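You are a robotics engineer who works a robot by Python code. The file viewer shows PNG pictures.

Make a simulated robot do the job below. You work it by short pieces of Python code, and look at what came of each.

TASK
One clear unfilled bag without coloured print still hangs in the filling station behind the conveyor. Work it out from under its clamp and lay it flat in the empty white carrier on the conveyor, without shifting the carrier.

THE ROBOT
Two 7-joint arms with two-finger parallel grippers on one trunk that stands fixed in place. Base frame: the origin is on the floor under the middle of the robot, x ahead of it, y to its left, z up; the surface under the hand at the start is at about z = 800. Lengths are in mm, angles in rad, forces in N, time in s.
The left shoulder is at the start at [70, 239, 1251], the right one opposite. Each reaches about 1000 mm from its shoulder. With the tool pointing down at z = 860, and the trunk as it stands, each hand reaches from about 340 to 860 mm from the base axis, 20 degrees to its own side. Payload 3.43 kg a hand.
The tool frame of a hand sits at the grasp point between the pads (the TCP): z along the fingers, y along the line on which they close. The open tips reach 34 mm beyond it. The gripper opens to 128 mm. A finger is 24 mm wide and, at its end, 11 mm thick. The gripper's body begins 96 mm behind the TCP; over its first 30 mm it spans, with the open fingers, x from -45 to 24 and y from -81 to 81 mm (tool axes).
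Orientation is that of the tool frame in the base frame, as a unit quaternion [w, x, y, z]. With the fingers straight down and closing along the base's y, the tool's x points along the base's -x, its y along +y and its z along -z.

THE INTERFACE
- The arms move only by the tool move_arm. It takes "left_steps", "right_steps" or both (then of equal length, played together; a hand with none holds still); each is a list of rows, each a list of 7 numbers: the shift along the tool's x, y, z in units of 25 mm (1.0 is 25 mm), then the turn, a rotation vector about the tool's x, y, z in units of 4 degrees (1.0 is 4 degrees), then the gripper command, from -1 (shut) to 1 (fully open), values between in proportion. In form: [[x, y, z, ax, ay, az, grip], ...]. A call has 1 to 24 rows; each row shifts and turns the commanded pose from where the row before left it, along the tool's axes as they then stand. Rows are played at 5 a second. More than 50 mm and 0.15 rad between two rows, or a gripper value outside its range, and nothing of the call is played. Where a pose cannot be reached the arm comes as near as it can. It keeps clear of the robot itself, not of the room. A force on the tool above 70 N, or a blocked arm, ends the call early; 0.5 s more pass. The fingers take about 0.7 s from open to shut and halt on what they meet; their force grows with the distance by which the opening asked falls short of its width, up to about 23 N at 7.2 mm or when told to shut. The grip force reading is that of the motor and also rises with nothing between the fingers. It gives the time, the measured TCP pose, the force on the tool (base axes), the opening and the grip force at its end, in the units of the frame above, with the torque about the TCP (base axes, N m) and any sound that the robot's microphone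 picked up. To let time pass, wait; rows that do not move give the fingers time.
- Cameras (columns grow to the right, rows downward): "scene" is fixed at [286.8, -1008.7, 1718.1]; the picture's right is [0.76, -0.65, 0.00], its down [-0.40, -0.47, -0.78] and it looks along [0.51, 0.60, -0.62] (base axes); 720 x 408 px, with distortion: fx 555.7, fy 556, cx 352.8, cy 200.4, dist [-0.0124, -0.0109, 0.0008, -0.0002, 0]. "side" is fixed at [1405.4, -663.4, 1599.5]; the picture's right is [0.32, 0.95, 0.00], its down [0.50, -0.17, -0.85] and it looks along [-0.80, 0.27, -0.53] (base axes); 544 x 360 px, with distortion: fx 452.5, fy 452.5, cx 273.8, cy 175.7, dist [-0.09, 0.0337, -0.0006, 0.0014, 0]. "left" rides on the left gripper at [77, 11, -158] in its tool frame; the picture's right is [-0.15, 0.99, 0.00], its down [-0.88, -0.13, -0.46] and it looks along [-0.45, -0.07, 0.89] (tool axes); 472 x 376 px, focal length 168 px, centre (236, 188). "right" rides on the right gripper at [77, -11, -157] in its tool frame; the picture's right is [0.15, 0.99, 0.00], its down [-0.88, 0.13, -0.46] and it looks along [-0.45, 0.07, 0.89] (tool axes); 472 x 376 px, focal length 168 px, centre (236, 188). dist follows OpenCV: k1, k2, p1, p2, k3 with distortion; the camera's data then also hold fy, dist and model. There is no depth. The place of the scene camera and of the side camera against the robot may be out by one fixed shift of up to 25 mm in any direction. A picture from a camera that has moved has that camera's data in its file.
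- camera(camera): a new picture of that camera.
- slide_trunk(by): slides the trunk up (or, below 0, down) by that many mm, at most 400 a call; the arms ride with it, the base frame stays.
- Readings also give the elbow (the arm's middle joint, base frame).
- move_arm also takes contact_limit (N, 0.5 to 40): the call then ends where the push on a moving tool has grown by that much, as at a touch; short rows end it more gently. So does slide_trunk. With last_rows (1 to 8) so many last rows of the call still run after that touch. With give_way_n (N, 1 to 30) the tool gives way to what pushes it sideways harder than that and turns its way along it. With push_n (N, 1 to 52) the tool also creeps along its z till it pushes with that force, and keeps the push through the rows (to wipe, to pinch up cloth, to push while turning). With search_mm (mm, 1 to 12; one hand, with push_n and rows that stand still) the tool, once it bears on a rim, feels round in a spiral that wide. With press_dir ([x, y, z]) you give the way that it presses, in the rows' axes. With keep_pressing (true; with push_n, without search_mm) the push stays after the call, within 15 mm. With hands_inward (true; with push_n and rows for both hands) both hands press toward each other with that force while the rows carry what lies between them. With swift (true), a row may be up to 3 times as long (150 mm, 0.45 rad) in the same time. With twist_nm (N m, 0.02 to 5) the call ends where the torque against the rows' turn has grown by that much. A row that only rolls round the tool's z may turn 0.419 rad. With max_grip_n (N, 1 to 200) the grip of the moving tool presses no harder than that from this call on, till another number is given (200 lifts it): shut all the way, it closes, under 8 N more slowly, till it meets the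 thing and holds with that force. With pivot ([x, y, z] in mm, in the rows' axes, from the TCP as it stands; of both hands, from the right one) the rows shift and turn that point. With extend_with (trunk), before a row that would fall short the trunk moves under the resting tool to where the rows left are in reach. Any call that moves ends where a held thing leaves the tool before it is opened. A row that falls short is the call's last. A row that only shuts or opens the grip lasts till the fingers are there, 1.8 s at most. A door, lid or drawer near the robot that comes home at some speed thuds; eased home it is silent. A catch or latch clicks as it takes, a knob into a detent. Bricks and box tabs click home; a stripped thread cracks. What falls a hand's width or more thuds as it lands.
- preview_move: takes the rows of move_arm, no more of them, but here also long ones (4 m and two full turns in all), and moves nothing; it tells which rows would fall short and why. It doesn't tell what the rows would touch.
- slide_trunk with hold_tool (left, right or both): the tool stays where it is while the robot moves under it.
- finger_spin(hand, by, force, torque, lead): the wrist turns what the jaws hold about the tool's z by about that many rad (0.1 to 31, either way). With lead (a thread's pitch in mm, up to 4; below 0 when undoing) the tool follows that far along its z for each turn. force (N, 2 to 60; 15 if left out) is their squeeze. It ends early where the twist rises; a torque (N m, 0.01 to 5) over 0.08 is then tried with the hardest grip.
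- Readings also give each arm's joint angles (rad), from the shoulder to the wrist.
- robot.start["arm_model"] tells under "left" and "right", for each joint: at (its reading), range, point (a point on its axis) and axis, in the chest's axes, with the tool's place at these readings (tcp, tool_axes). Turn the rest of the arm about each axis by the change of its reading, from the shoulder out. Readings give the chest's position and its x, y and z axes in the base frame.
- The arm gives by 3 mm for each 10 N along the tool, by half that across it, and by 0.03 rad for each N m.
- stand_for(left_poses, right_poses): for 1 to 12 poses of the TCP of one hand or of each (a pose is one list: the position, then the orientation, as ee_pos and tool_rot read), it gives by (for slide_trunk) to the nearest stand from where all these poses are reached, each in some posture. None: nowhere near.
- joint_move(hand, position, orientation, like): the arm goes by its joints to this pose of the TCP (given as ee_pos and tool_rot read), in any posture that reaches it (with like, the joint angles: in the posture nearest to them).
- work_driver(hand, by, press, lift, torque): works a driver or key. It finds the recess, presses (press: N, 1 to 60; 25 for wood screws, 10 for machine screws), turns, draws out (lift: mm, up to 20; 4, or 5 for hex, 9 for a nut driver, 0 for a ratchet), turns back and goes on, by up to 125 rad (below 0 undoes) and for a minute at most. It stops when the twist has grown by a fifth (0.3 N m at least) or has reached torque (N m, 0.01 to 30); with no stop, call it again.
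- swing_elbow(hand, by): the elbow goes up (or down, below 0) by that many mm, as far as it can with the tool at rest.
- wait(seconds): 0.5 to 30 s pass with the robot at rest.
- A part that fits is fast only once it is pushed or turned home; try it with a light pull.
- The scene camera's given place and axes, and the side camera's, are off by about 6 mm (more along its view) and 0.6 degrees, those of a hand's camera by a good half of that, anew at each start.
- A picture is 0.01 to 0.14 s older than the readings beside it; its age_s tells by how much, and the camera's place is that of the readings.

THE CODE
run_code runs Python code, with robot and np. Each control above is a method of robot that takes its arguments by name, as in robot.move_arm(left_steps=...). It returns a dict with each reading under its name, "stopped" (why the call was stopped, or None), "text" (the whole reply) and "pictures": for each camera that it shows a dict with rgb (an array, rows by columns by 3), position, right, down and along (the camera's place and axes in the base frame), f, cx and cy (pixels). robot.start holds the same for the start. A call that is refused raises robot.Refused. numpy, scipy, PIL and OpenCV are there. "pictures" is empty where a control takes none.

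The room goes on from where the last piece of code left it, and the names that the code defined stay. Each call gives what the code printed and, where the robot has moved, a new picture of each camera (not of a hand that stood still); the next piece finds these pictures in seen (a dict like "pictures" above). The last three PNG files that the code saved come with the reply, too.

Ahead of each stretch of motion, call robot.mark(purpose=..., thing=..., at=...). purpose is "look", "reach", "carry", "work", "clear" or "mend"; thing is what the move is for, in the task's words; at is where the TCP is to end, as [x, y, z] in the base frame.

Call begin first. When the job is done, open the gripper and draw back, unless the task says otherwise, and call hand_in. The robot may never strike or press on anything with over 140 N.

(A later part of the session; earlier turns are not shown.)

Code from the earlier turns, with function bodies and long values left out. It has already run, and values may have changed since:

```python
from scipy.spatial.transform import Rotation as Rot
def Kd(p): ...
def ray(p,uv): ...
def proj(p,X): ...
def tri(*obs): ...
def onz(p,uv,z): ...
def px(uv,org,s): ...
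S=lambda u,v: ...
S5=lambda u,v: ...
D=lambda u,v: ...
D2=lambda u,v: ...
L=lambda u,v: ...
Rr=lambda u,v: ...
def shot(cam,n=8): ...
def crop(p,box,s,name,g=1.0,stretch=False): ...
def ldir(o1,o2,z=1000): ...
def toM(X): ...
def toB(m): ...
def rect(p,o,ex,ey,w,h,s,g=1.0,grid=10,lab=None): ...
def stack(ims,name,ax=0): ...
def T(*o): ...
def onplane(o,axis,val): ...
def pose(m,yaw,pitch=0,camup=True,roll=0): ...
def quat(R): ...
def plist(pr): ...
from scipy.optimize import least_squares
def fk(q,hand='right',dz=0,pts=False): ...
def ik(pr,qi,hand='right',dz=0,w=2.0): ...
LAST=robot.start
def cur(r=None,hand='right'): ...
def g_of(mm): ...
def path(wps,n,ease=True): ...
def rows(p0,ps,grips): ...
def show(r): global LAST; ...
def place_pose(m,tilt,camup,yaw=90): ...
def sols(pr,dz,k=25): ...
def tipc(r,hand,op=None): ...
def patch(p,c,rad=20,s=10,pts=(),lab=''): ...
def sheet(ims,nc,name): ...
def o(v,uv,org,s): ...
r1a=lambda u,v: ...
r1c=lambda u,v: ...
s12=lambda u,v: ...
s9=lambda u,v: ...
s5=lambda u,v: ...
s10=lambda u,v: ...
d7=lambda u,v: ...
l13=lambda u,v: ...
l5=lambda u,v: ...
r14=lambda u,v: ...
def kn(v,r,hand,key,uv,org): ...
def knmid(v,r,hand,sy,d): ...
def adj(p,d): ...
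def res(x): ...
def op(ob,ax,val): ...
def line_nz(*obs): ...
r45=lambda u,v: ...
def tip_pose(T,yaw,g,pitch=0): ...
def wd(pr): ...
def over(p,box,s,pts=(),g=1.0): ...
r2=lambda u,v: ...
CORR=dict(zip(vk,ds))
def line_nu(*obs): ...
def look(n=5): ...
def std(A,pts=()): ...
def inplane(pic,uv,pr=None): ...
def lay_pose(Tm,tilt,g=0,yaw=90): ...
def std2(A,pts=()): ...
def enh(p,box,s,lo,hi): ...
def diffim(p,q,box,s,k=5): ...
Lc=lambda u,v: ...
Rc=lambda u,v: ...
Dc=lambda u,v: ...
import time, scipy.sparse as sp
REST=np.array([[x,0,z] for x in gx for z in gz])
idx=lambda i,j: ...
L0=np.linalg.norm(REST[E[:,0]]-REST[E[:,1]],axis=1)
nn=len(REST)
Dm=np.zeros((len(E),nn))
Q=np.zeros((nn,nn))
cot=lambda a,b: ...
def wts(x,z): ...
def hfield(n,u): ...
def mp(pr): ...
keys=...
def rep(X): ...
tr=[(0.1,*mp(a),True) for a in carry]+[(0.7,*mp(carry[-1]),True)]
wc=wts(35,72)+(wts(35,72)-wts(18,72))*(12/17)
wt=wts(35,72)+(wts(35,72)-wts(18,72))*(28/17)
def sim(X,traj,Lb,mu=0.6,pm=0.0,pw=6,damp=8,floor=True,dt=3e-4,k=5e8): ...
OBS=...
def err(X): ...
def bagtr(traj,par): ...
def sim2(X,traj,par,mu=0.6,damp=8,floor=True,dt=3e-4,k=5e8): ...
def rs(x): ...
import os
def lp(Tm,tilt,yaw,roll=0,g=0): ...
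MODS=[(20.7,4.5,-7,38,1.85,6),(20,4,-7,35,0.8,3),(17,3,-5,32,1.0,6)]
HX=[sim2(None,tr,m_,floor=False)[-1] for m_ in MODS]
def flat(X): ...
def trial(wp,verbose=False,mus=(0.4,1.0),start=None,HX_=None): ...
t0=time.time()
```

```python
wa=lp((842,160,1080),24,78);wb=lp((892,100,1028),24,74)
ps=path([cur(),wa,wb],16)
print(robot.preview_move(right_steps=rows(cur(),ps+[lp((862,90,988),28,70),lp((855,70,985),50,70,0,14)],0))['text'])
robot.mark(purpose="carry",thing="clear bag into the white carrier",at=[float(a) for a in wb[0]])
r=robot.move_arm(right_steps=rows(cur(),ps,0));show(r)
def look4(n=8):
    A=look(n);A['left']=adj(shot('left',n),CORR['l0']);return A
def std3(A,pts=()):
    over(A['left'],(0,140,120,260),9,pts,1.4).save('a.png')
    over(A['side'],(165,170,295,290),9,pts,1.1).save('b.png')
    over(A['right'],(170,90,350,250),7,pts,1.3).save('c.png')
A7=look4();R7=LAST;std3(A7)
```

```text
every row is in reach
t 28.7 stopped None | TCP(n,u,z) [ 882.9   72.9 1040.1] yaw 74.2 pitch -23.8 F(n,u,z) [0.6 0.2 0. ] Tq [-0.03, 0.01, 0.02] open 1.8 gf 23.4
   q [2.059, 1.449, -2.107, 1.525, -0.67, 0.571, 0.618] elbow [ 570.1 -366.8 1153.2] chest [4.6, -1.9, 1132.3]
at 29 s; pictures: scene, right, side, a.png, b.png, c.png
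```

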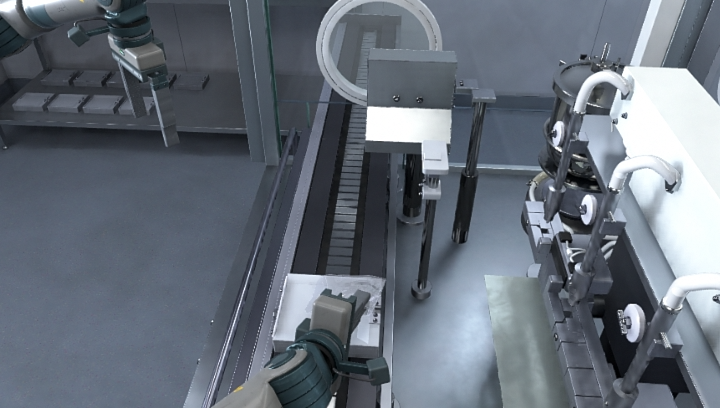

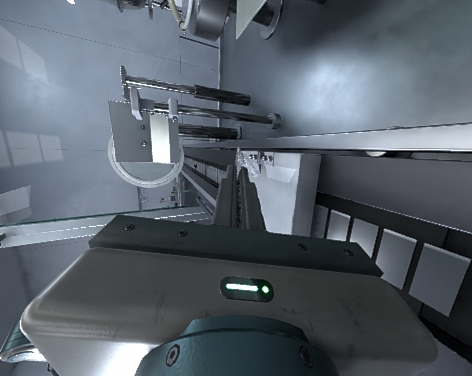

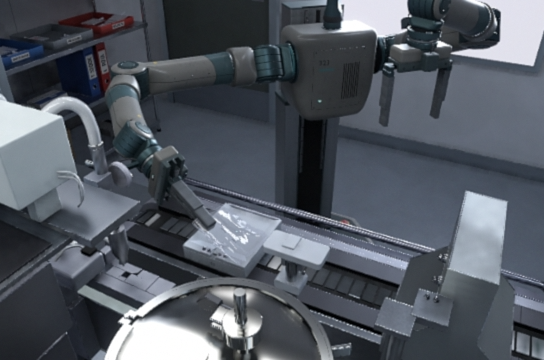

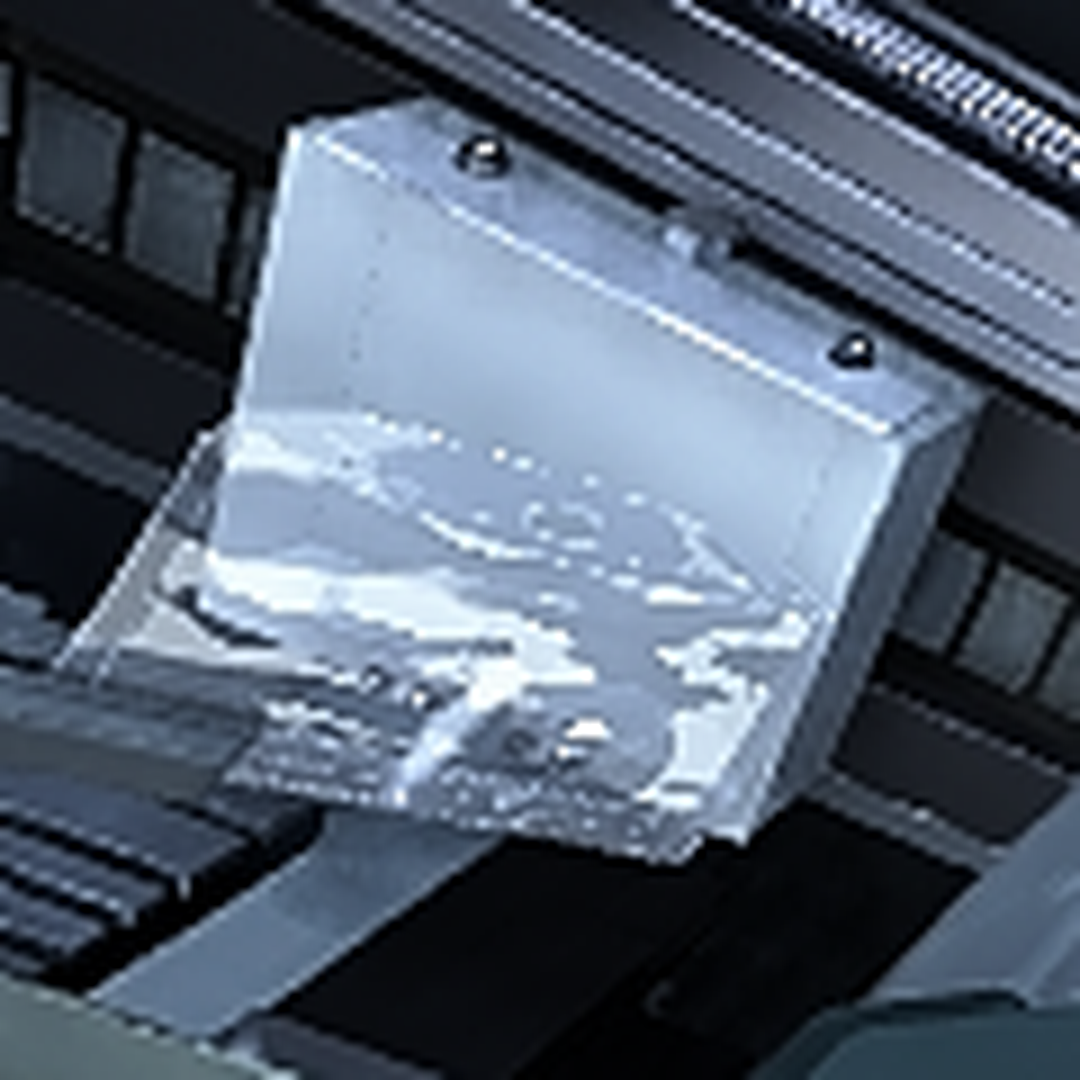

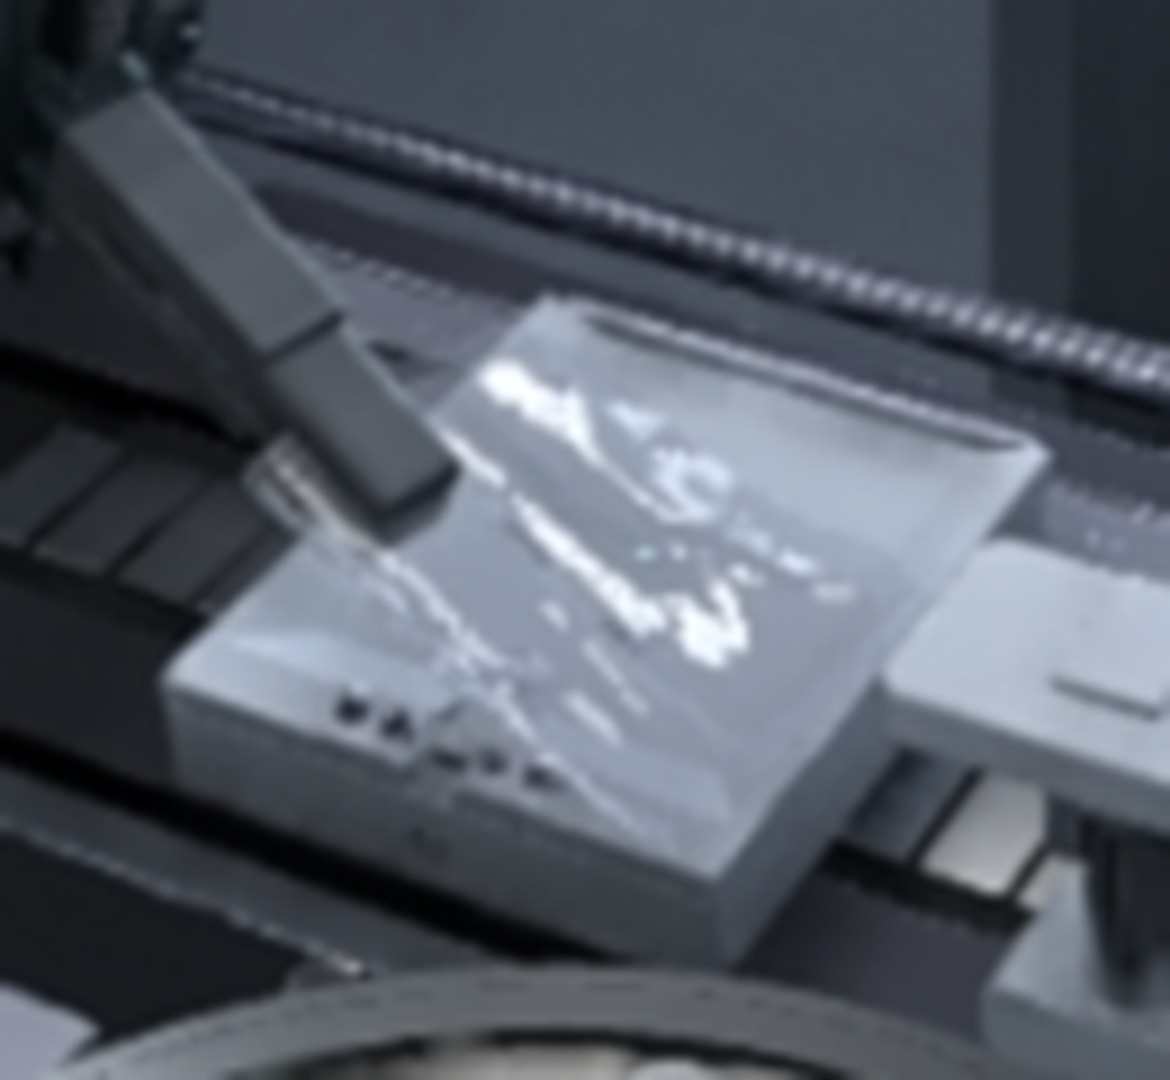

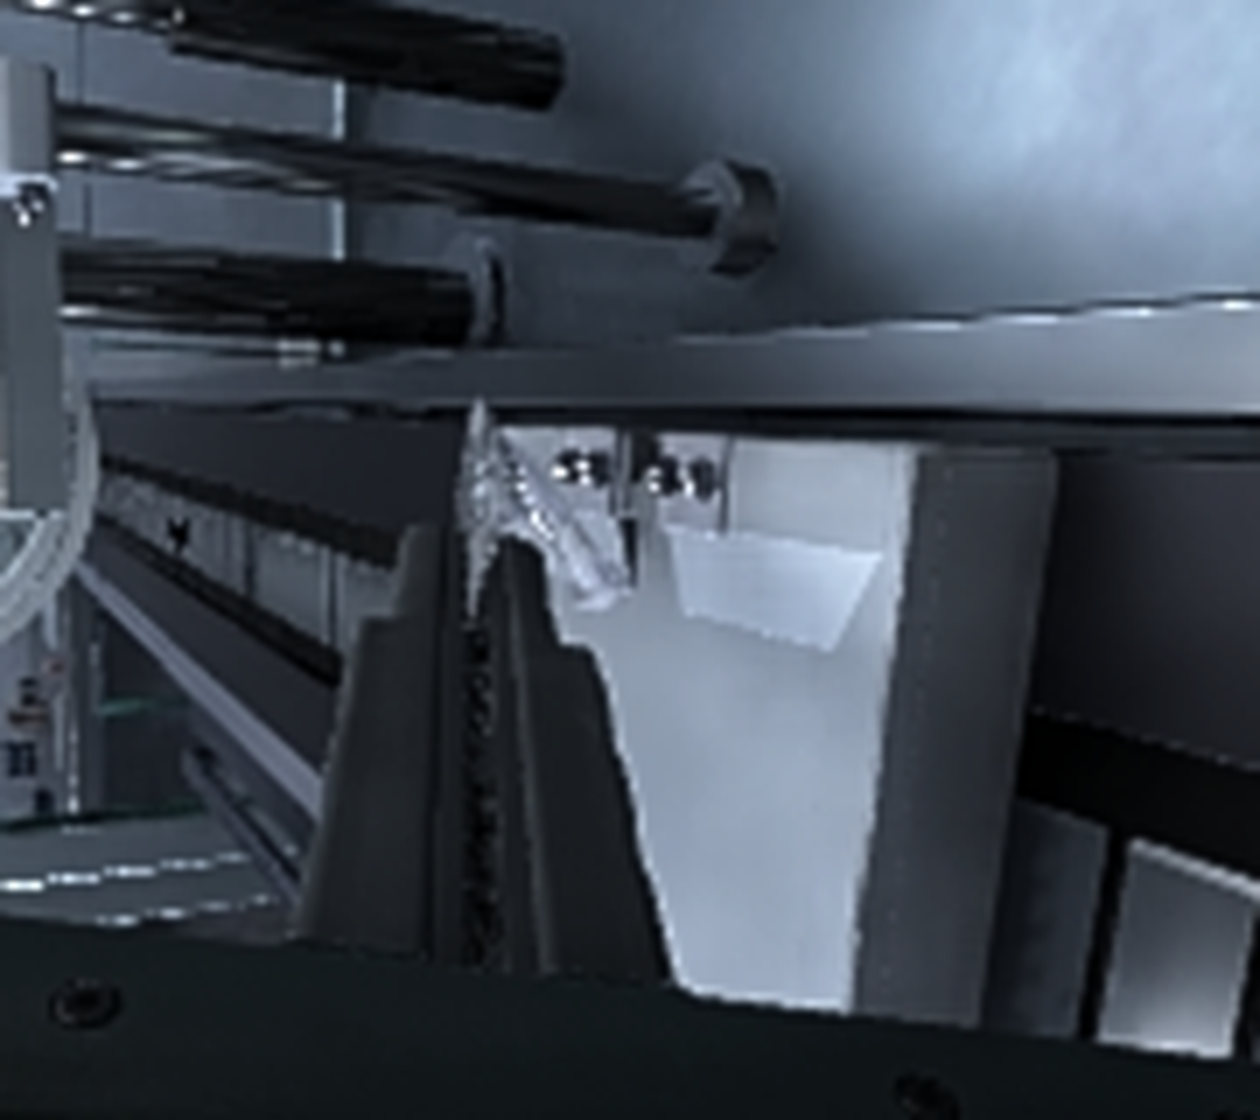

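```python
def mk(A):
    return (lambda u,v:(A['left'],px((u,v),(0,140),9))),(lambda u,v:(A['side'],px((u,v),(165,170),9))),(lambda u,v:(A['right'],px((u,v),(170,90),7)))
Lc,Dc,Rc=mk(A7)
print('port tip',T(Lc(505,685),Rc(605,590)),T(Lc(505,685),Rc(605,590),Dc(480,670)))
print('port base',T(Lc(400,795),Rc(510,450)))
print('hole',T(Lc(562,522),Dc(693,472)))
print('far top',T(Lc(680,862),Dc(650,840)))
print('near top',T(Rc(480,400),Dc(250,485)))
print('near bottom',T(Lc(205,432),Dc(490,355)))
print('far bottom',T(Lc(825,610),Dc(915,580)))
p,R=cur();print('tips',toM(p+R@[0,0,34]))
crop(A7['right'],(225,138,285,188),20,'a.png',1.2)
crop(A7['scene'],(330,262,400,332),16,'b.png',1.3)
stack([crop(A7['left'],(25,200,90,245),14,'/tmp/t.jpg',1.6),crop(A7['side'],(185,222,250,267),14,'/tmp/t.jpg',1.2,True)],'c.png')
```

```text
port tip (array([887.3, 125.1, 986.9]), array([1.8, 1.8])) (array([890.9, 120.3, 986.7]), array([4.4, 4.4, 5.4]))
port base (array([ 914.9,  124.1, 1010.2]), array([0.3, 0.3]))
hole (array([816.7, 129. , 993.2]), array([1.3, 1.3]))
far top (array([928. , 181.1, 988.9]), array([0.9, 0.9]))
near top (array([ 921.1,   76. , 1041.7]), array([2.4, 2.4]))
near bottom (array([ 816.4,   70.1, 1011.3]), array([2.2, 2.2]))
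far bottom (array([816.7, 188.1, 982.2]), array([0.7, 0.7]))
tips [ 891.4  102.9 1026.4]
at 29 s; pictures: a.png, b.png, c.png
```

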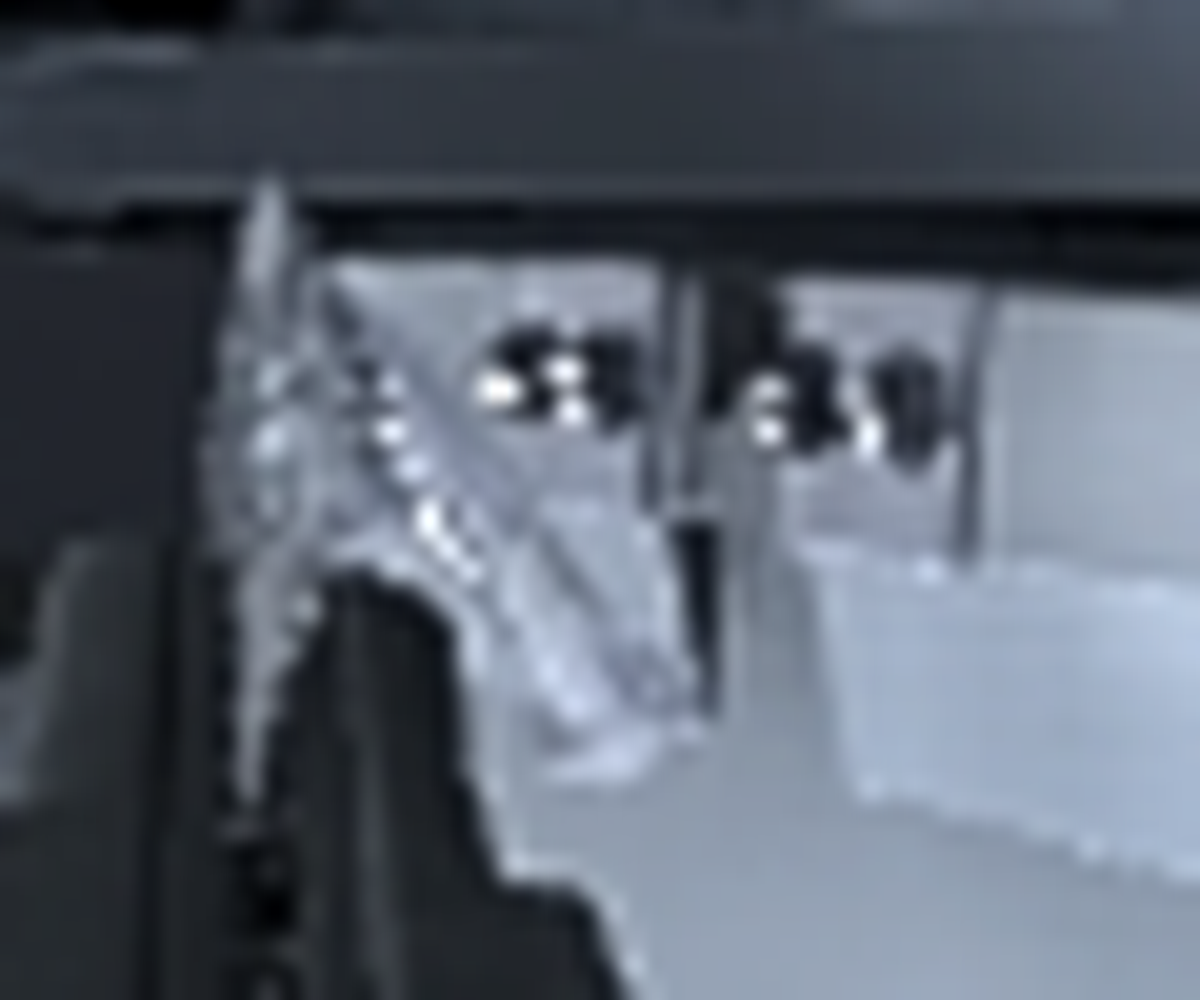

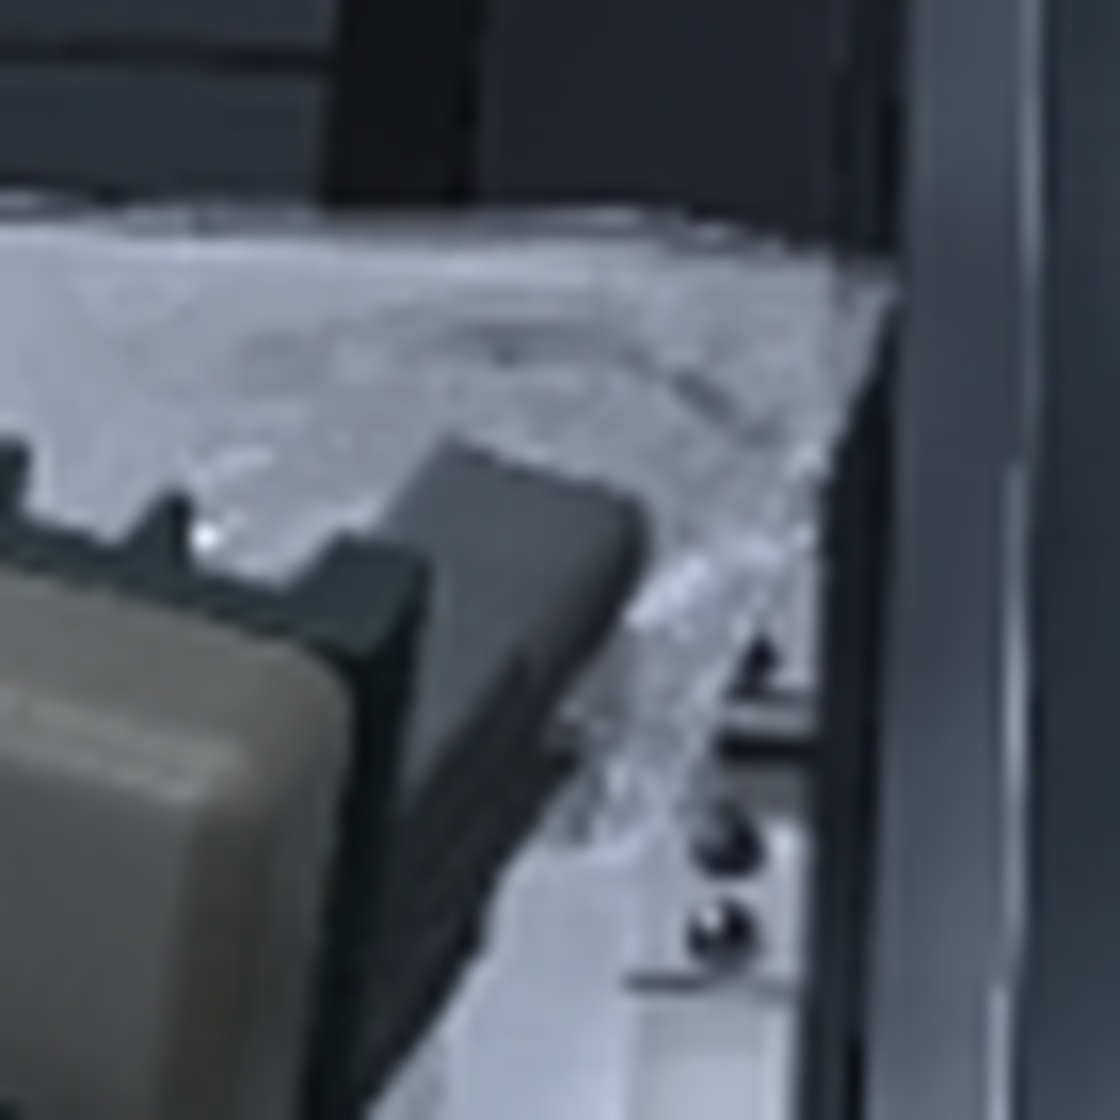

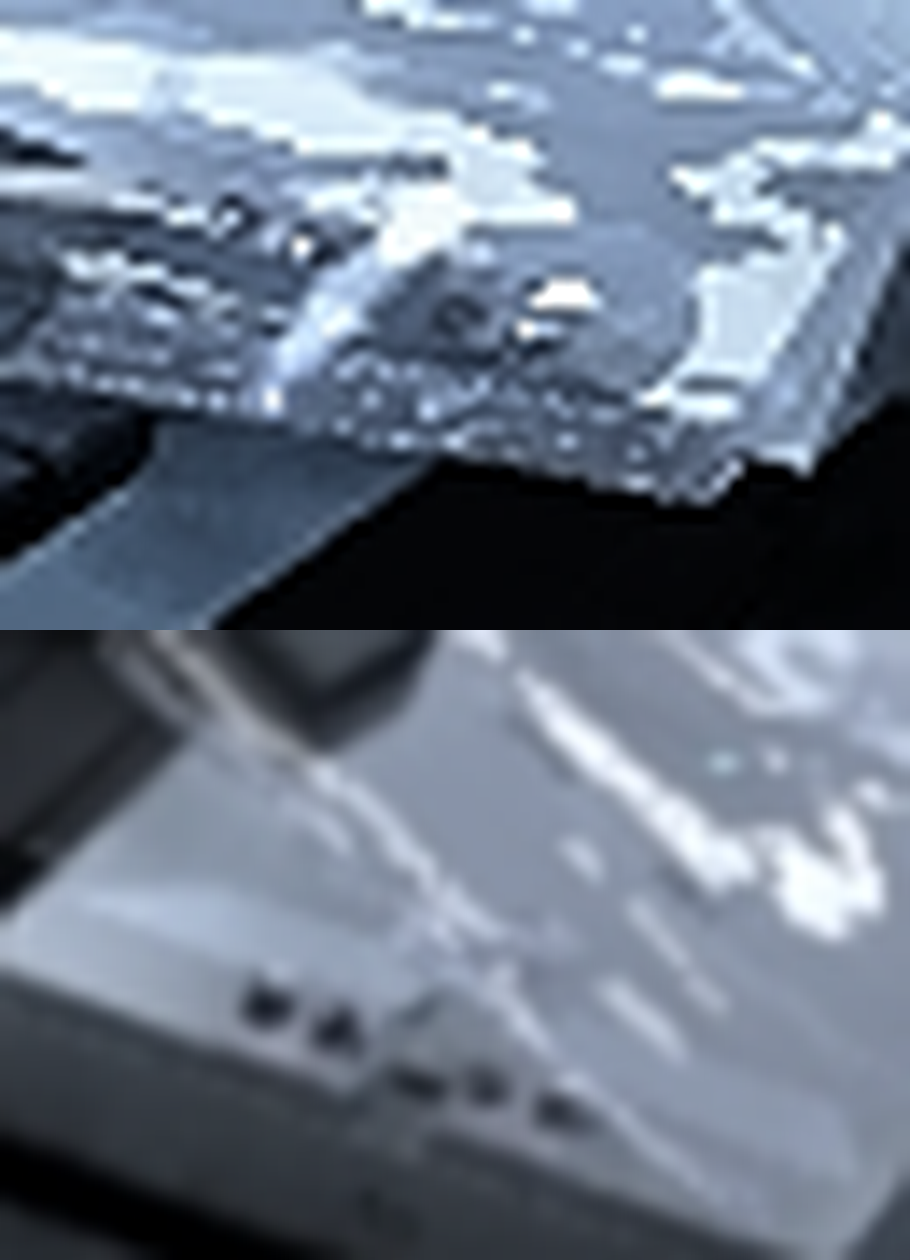

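```python
wa=lp((888,102,1037),24,74.5);wb=lp((876,101,1040),24,75)
robot.mark(purpose="carry",thing="clear bag into the white carrier",at=[float(a) for a in wb[0]])
r=robot.move_arm(right_steps=rows(cur(),path([cur(),wa,wb],5),0));show(r)
A8=look4();R8=LAST
def std4(A,pts=()):
    stack([over(A['left'],(0,140,120,260),7,pts,1.4),over(A['side'],(170,170,290,290),7,pts,1.1)],'a.png',1)
    stack([over(A['right'],(215,115,315,215),8,pts,1.3),over(A['scene'],(295,260,395,360),8,pts,1.3)],'b.png',1)
std4(A8)
```

```text
t 30.0 stopped None | TCP(n,u,z) [ 868.4   70.7 1055.6] yaw 74.8 pitch -24.0 F(n,u,z) [0.5 0.1 0.5] Tq [-0.03, 0.04, -0.02] open 1.8 gf 22.9
   q [2.107, 1.475, -2.103, 1.578, -0.768, 0.592, 0.721] elbow [ 563.  -372.1 1152.2] chest [4.4, -1.9, 1132.3]
at 30 s; pictures: scene, right, side, a.png, b.png
```

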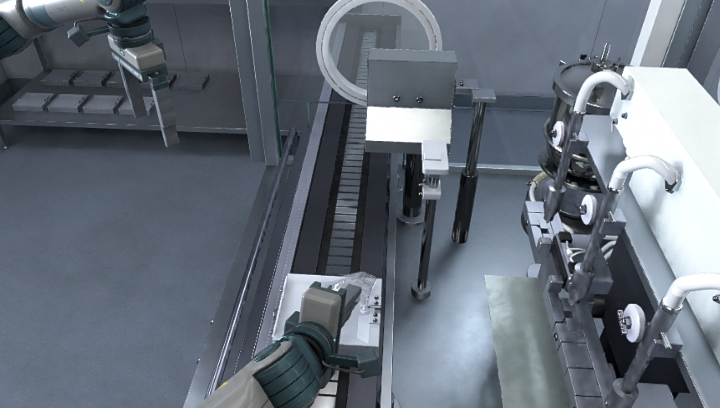

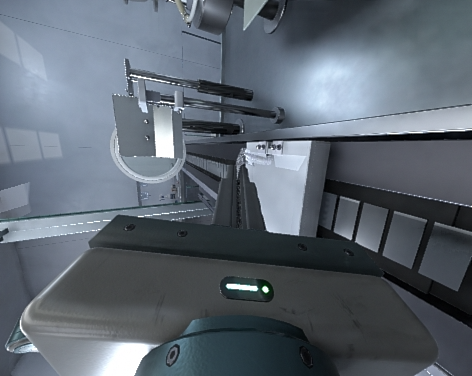

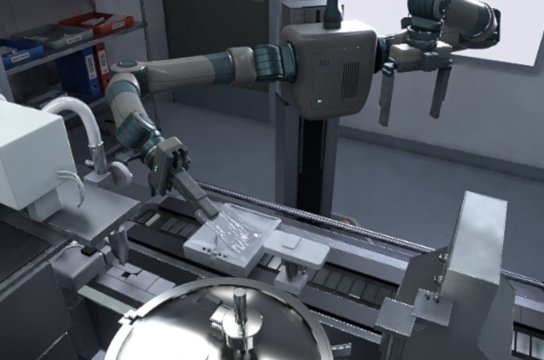

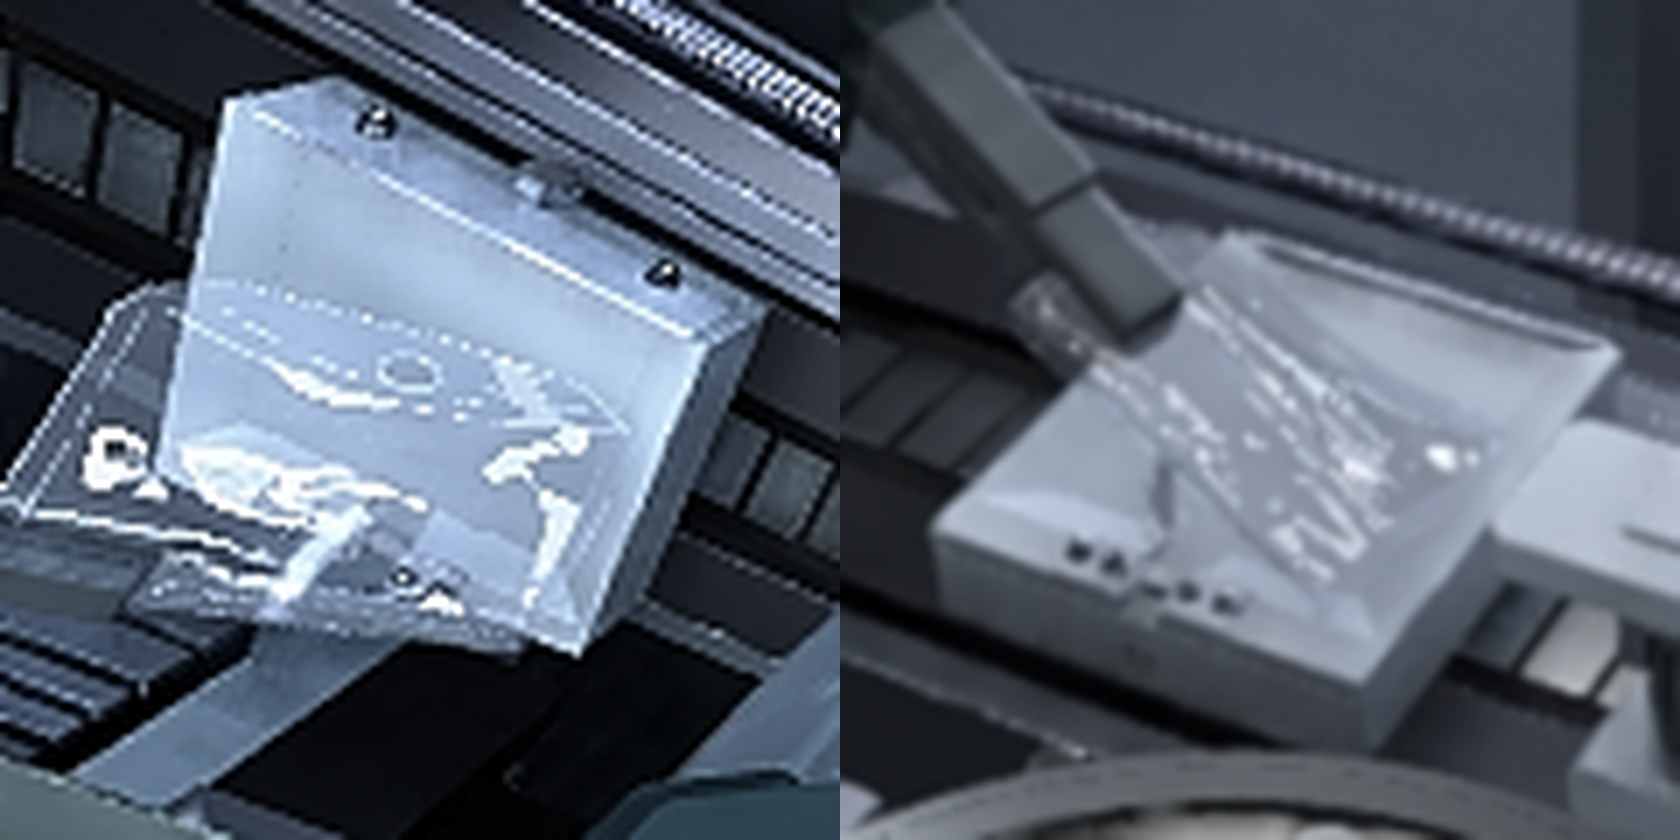

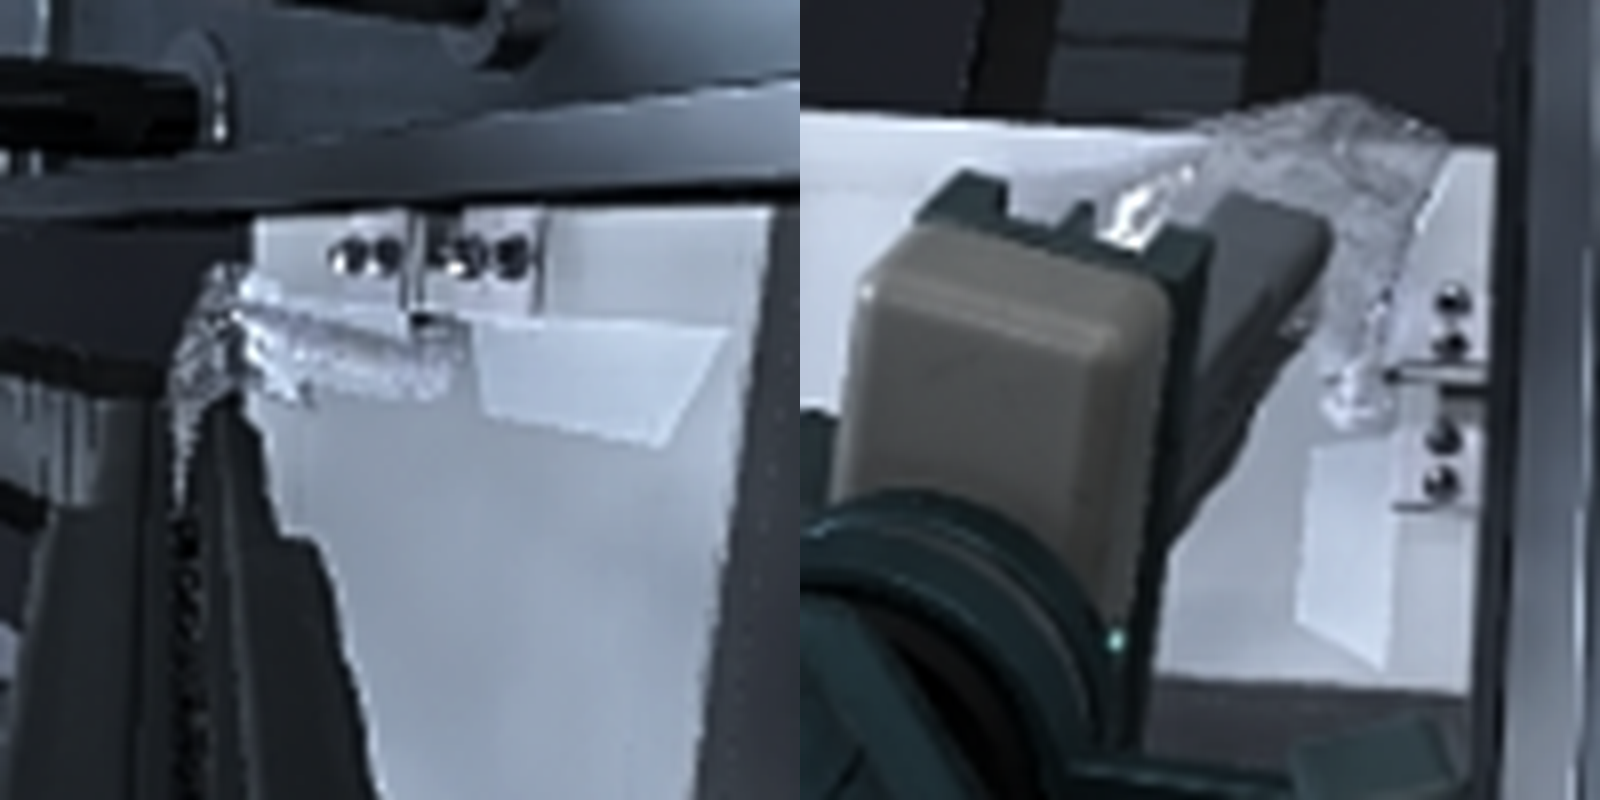

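```python
def mk4(A):
    return (lambda u,v:(A['left'],px((u,v),(0,140),7))),(lambda u,v:(A['side'],px((u-840,v),(170,170),7))),(lambda u,v:(A['right'],px((u,v),(215,115),8))),(lambda u,v:(A['scene'],px((u-800,v),(295,260),8)))
Lc,Dc,Rc,Sc=mk4(A8)
print('flange',T(Lc(345,520),Dc(1158,525),Rc(432,365),Sc(1355,408)),T(Lc(345,520),Sc(1355,408)))
print('port base',T(Lc(275,607),Dc(1168,440),Rc(240,320)))
print('hole',T(Lc(410,372),Dc(1328,352)))
print('far top',T(Lc(520,655),Dc(1310,610),Sc(1445,140)))
print('far bottom',T(Lc(632,425),Dc(1500,425)))
print('ref: notch floor corner',T(Lc(440,511),Sc(1320,380)),T(Rc(487,415),Sc(1315,445),Dc(1172,530)))
p,R=cur();print('tips',toM(p+R@[0,0,34]))
crop(A8['right'],(228,132,288,182),20,'a.png',1.2)
stack([crop(A8['scene'],(340,265,390,325),16,'/tmp/t.jpg',1.3),crop(A8['side'],(195,215,245,275),16,'/tmp/t.jpg',1.2,True)],'b.png',1)
```

```text
flange (array([894.3, 110. , 985.5]), array([0.9, 2.2, 2.4, 0.3])) (array([894.7, 109.6, 986. ]), array([0.2, 0.2]))
port base (array([ 899.6,  119.5, 1021.4]), array([1.2, 0.9, 0.8]))
hole (array([809.6, 118.5, 991.2]), array([0.4, 0.4]))
far top (array([913.6, 177.1, 994.1]), array([2.4, 4.6, 3.8]))
far bottom (array([803. , 176.2, 977.4]), array([1.7, 1.7]))
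ref: notch floor corner (array([886.6, 128.4, 972.8]), array([0.8, 0.8])) (array([885.2, 108.2, 974.4]), array([2. , 1.1, 1.1]))
tips [ 876.6  100.7 1041.8]
at 30 s; pictures: a.png, b.png
```

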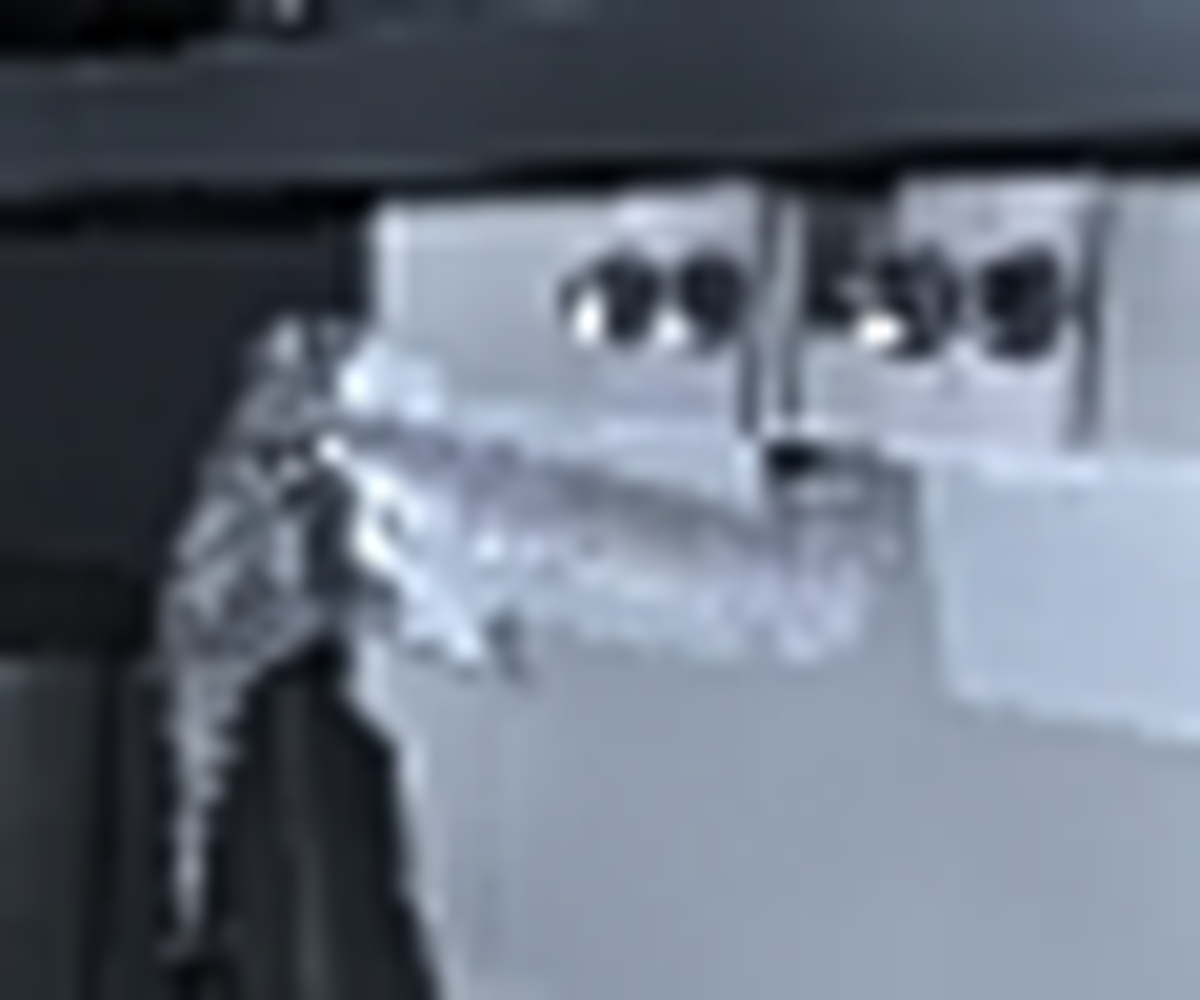

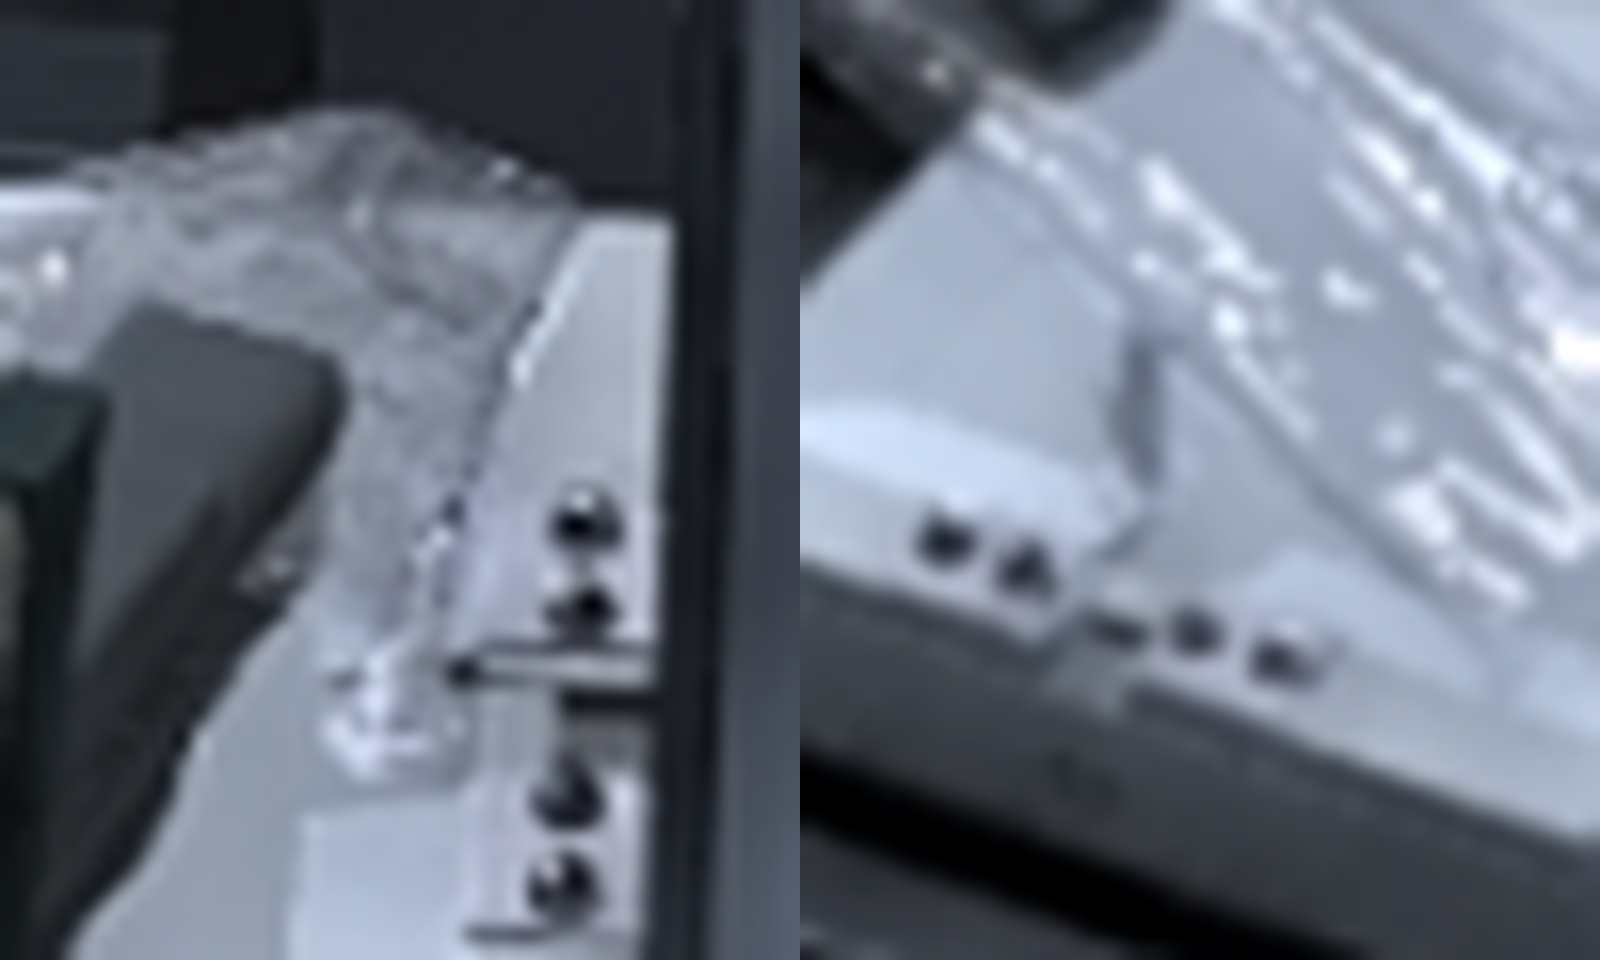

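```python
wa=lp((861,100,1033),24,75.5);wb=lp((853,94,1008),25,76)
robot.mark(purpose="carry",thing="clear bag into the white carrier",at=[float(a) for a in wb[0]])
r=robot.move_arm(right_steps=rows(cur(),path([cur(),wa,wb],7),0));show(r)
A9=look4();R9=LAST;std4(A9)
```

```text
t 31.7 stopped None | TCP(n,u,z) [ 844.1   64.6 1022.8] yaw 76.2 pitch -25.0 F(n,u,z) [-0.4  0.5 -0.6] Tq [0.04, -0.04, -0.01] open 1.8 gf 23.0
   q [2.061, 1.518, -2.105, 1.649, -0.775, 0.564, 0.689] elbow [ 555.2 -387.4 1141.2] chest [4.5, -2.0, 1132.3]
at 32 s; pictures: scene, right, side, a.png, b.png
```

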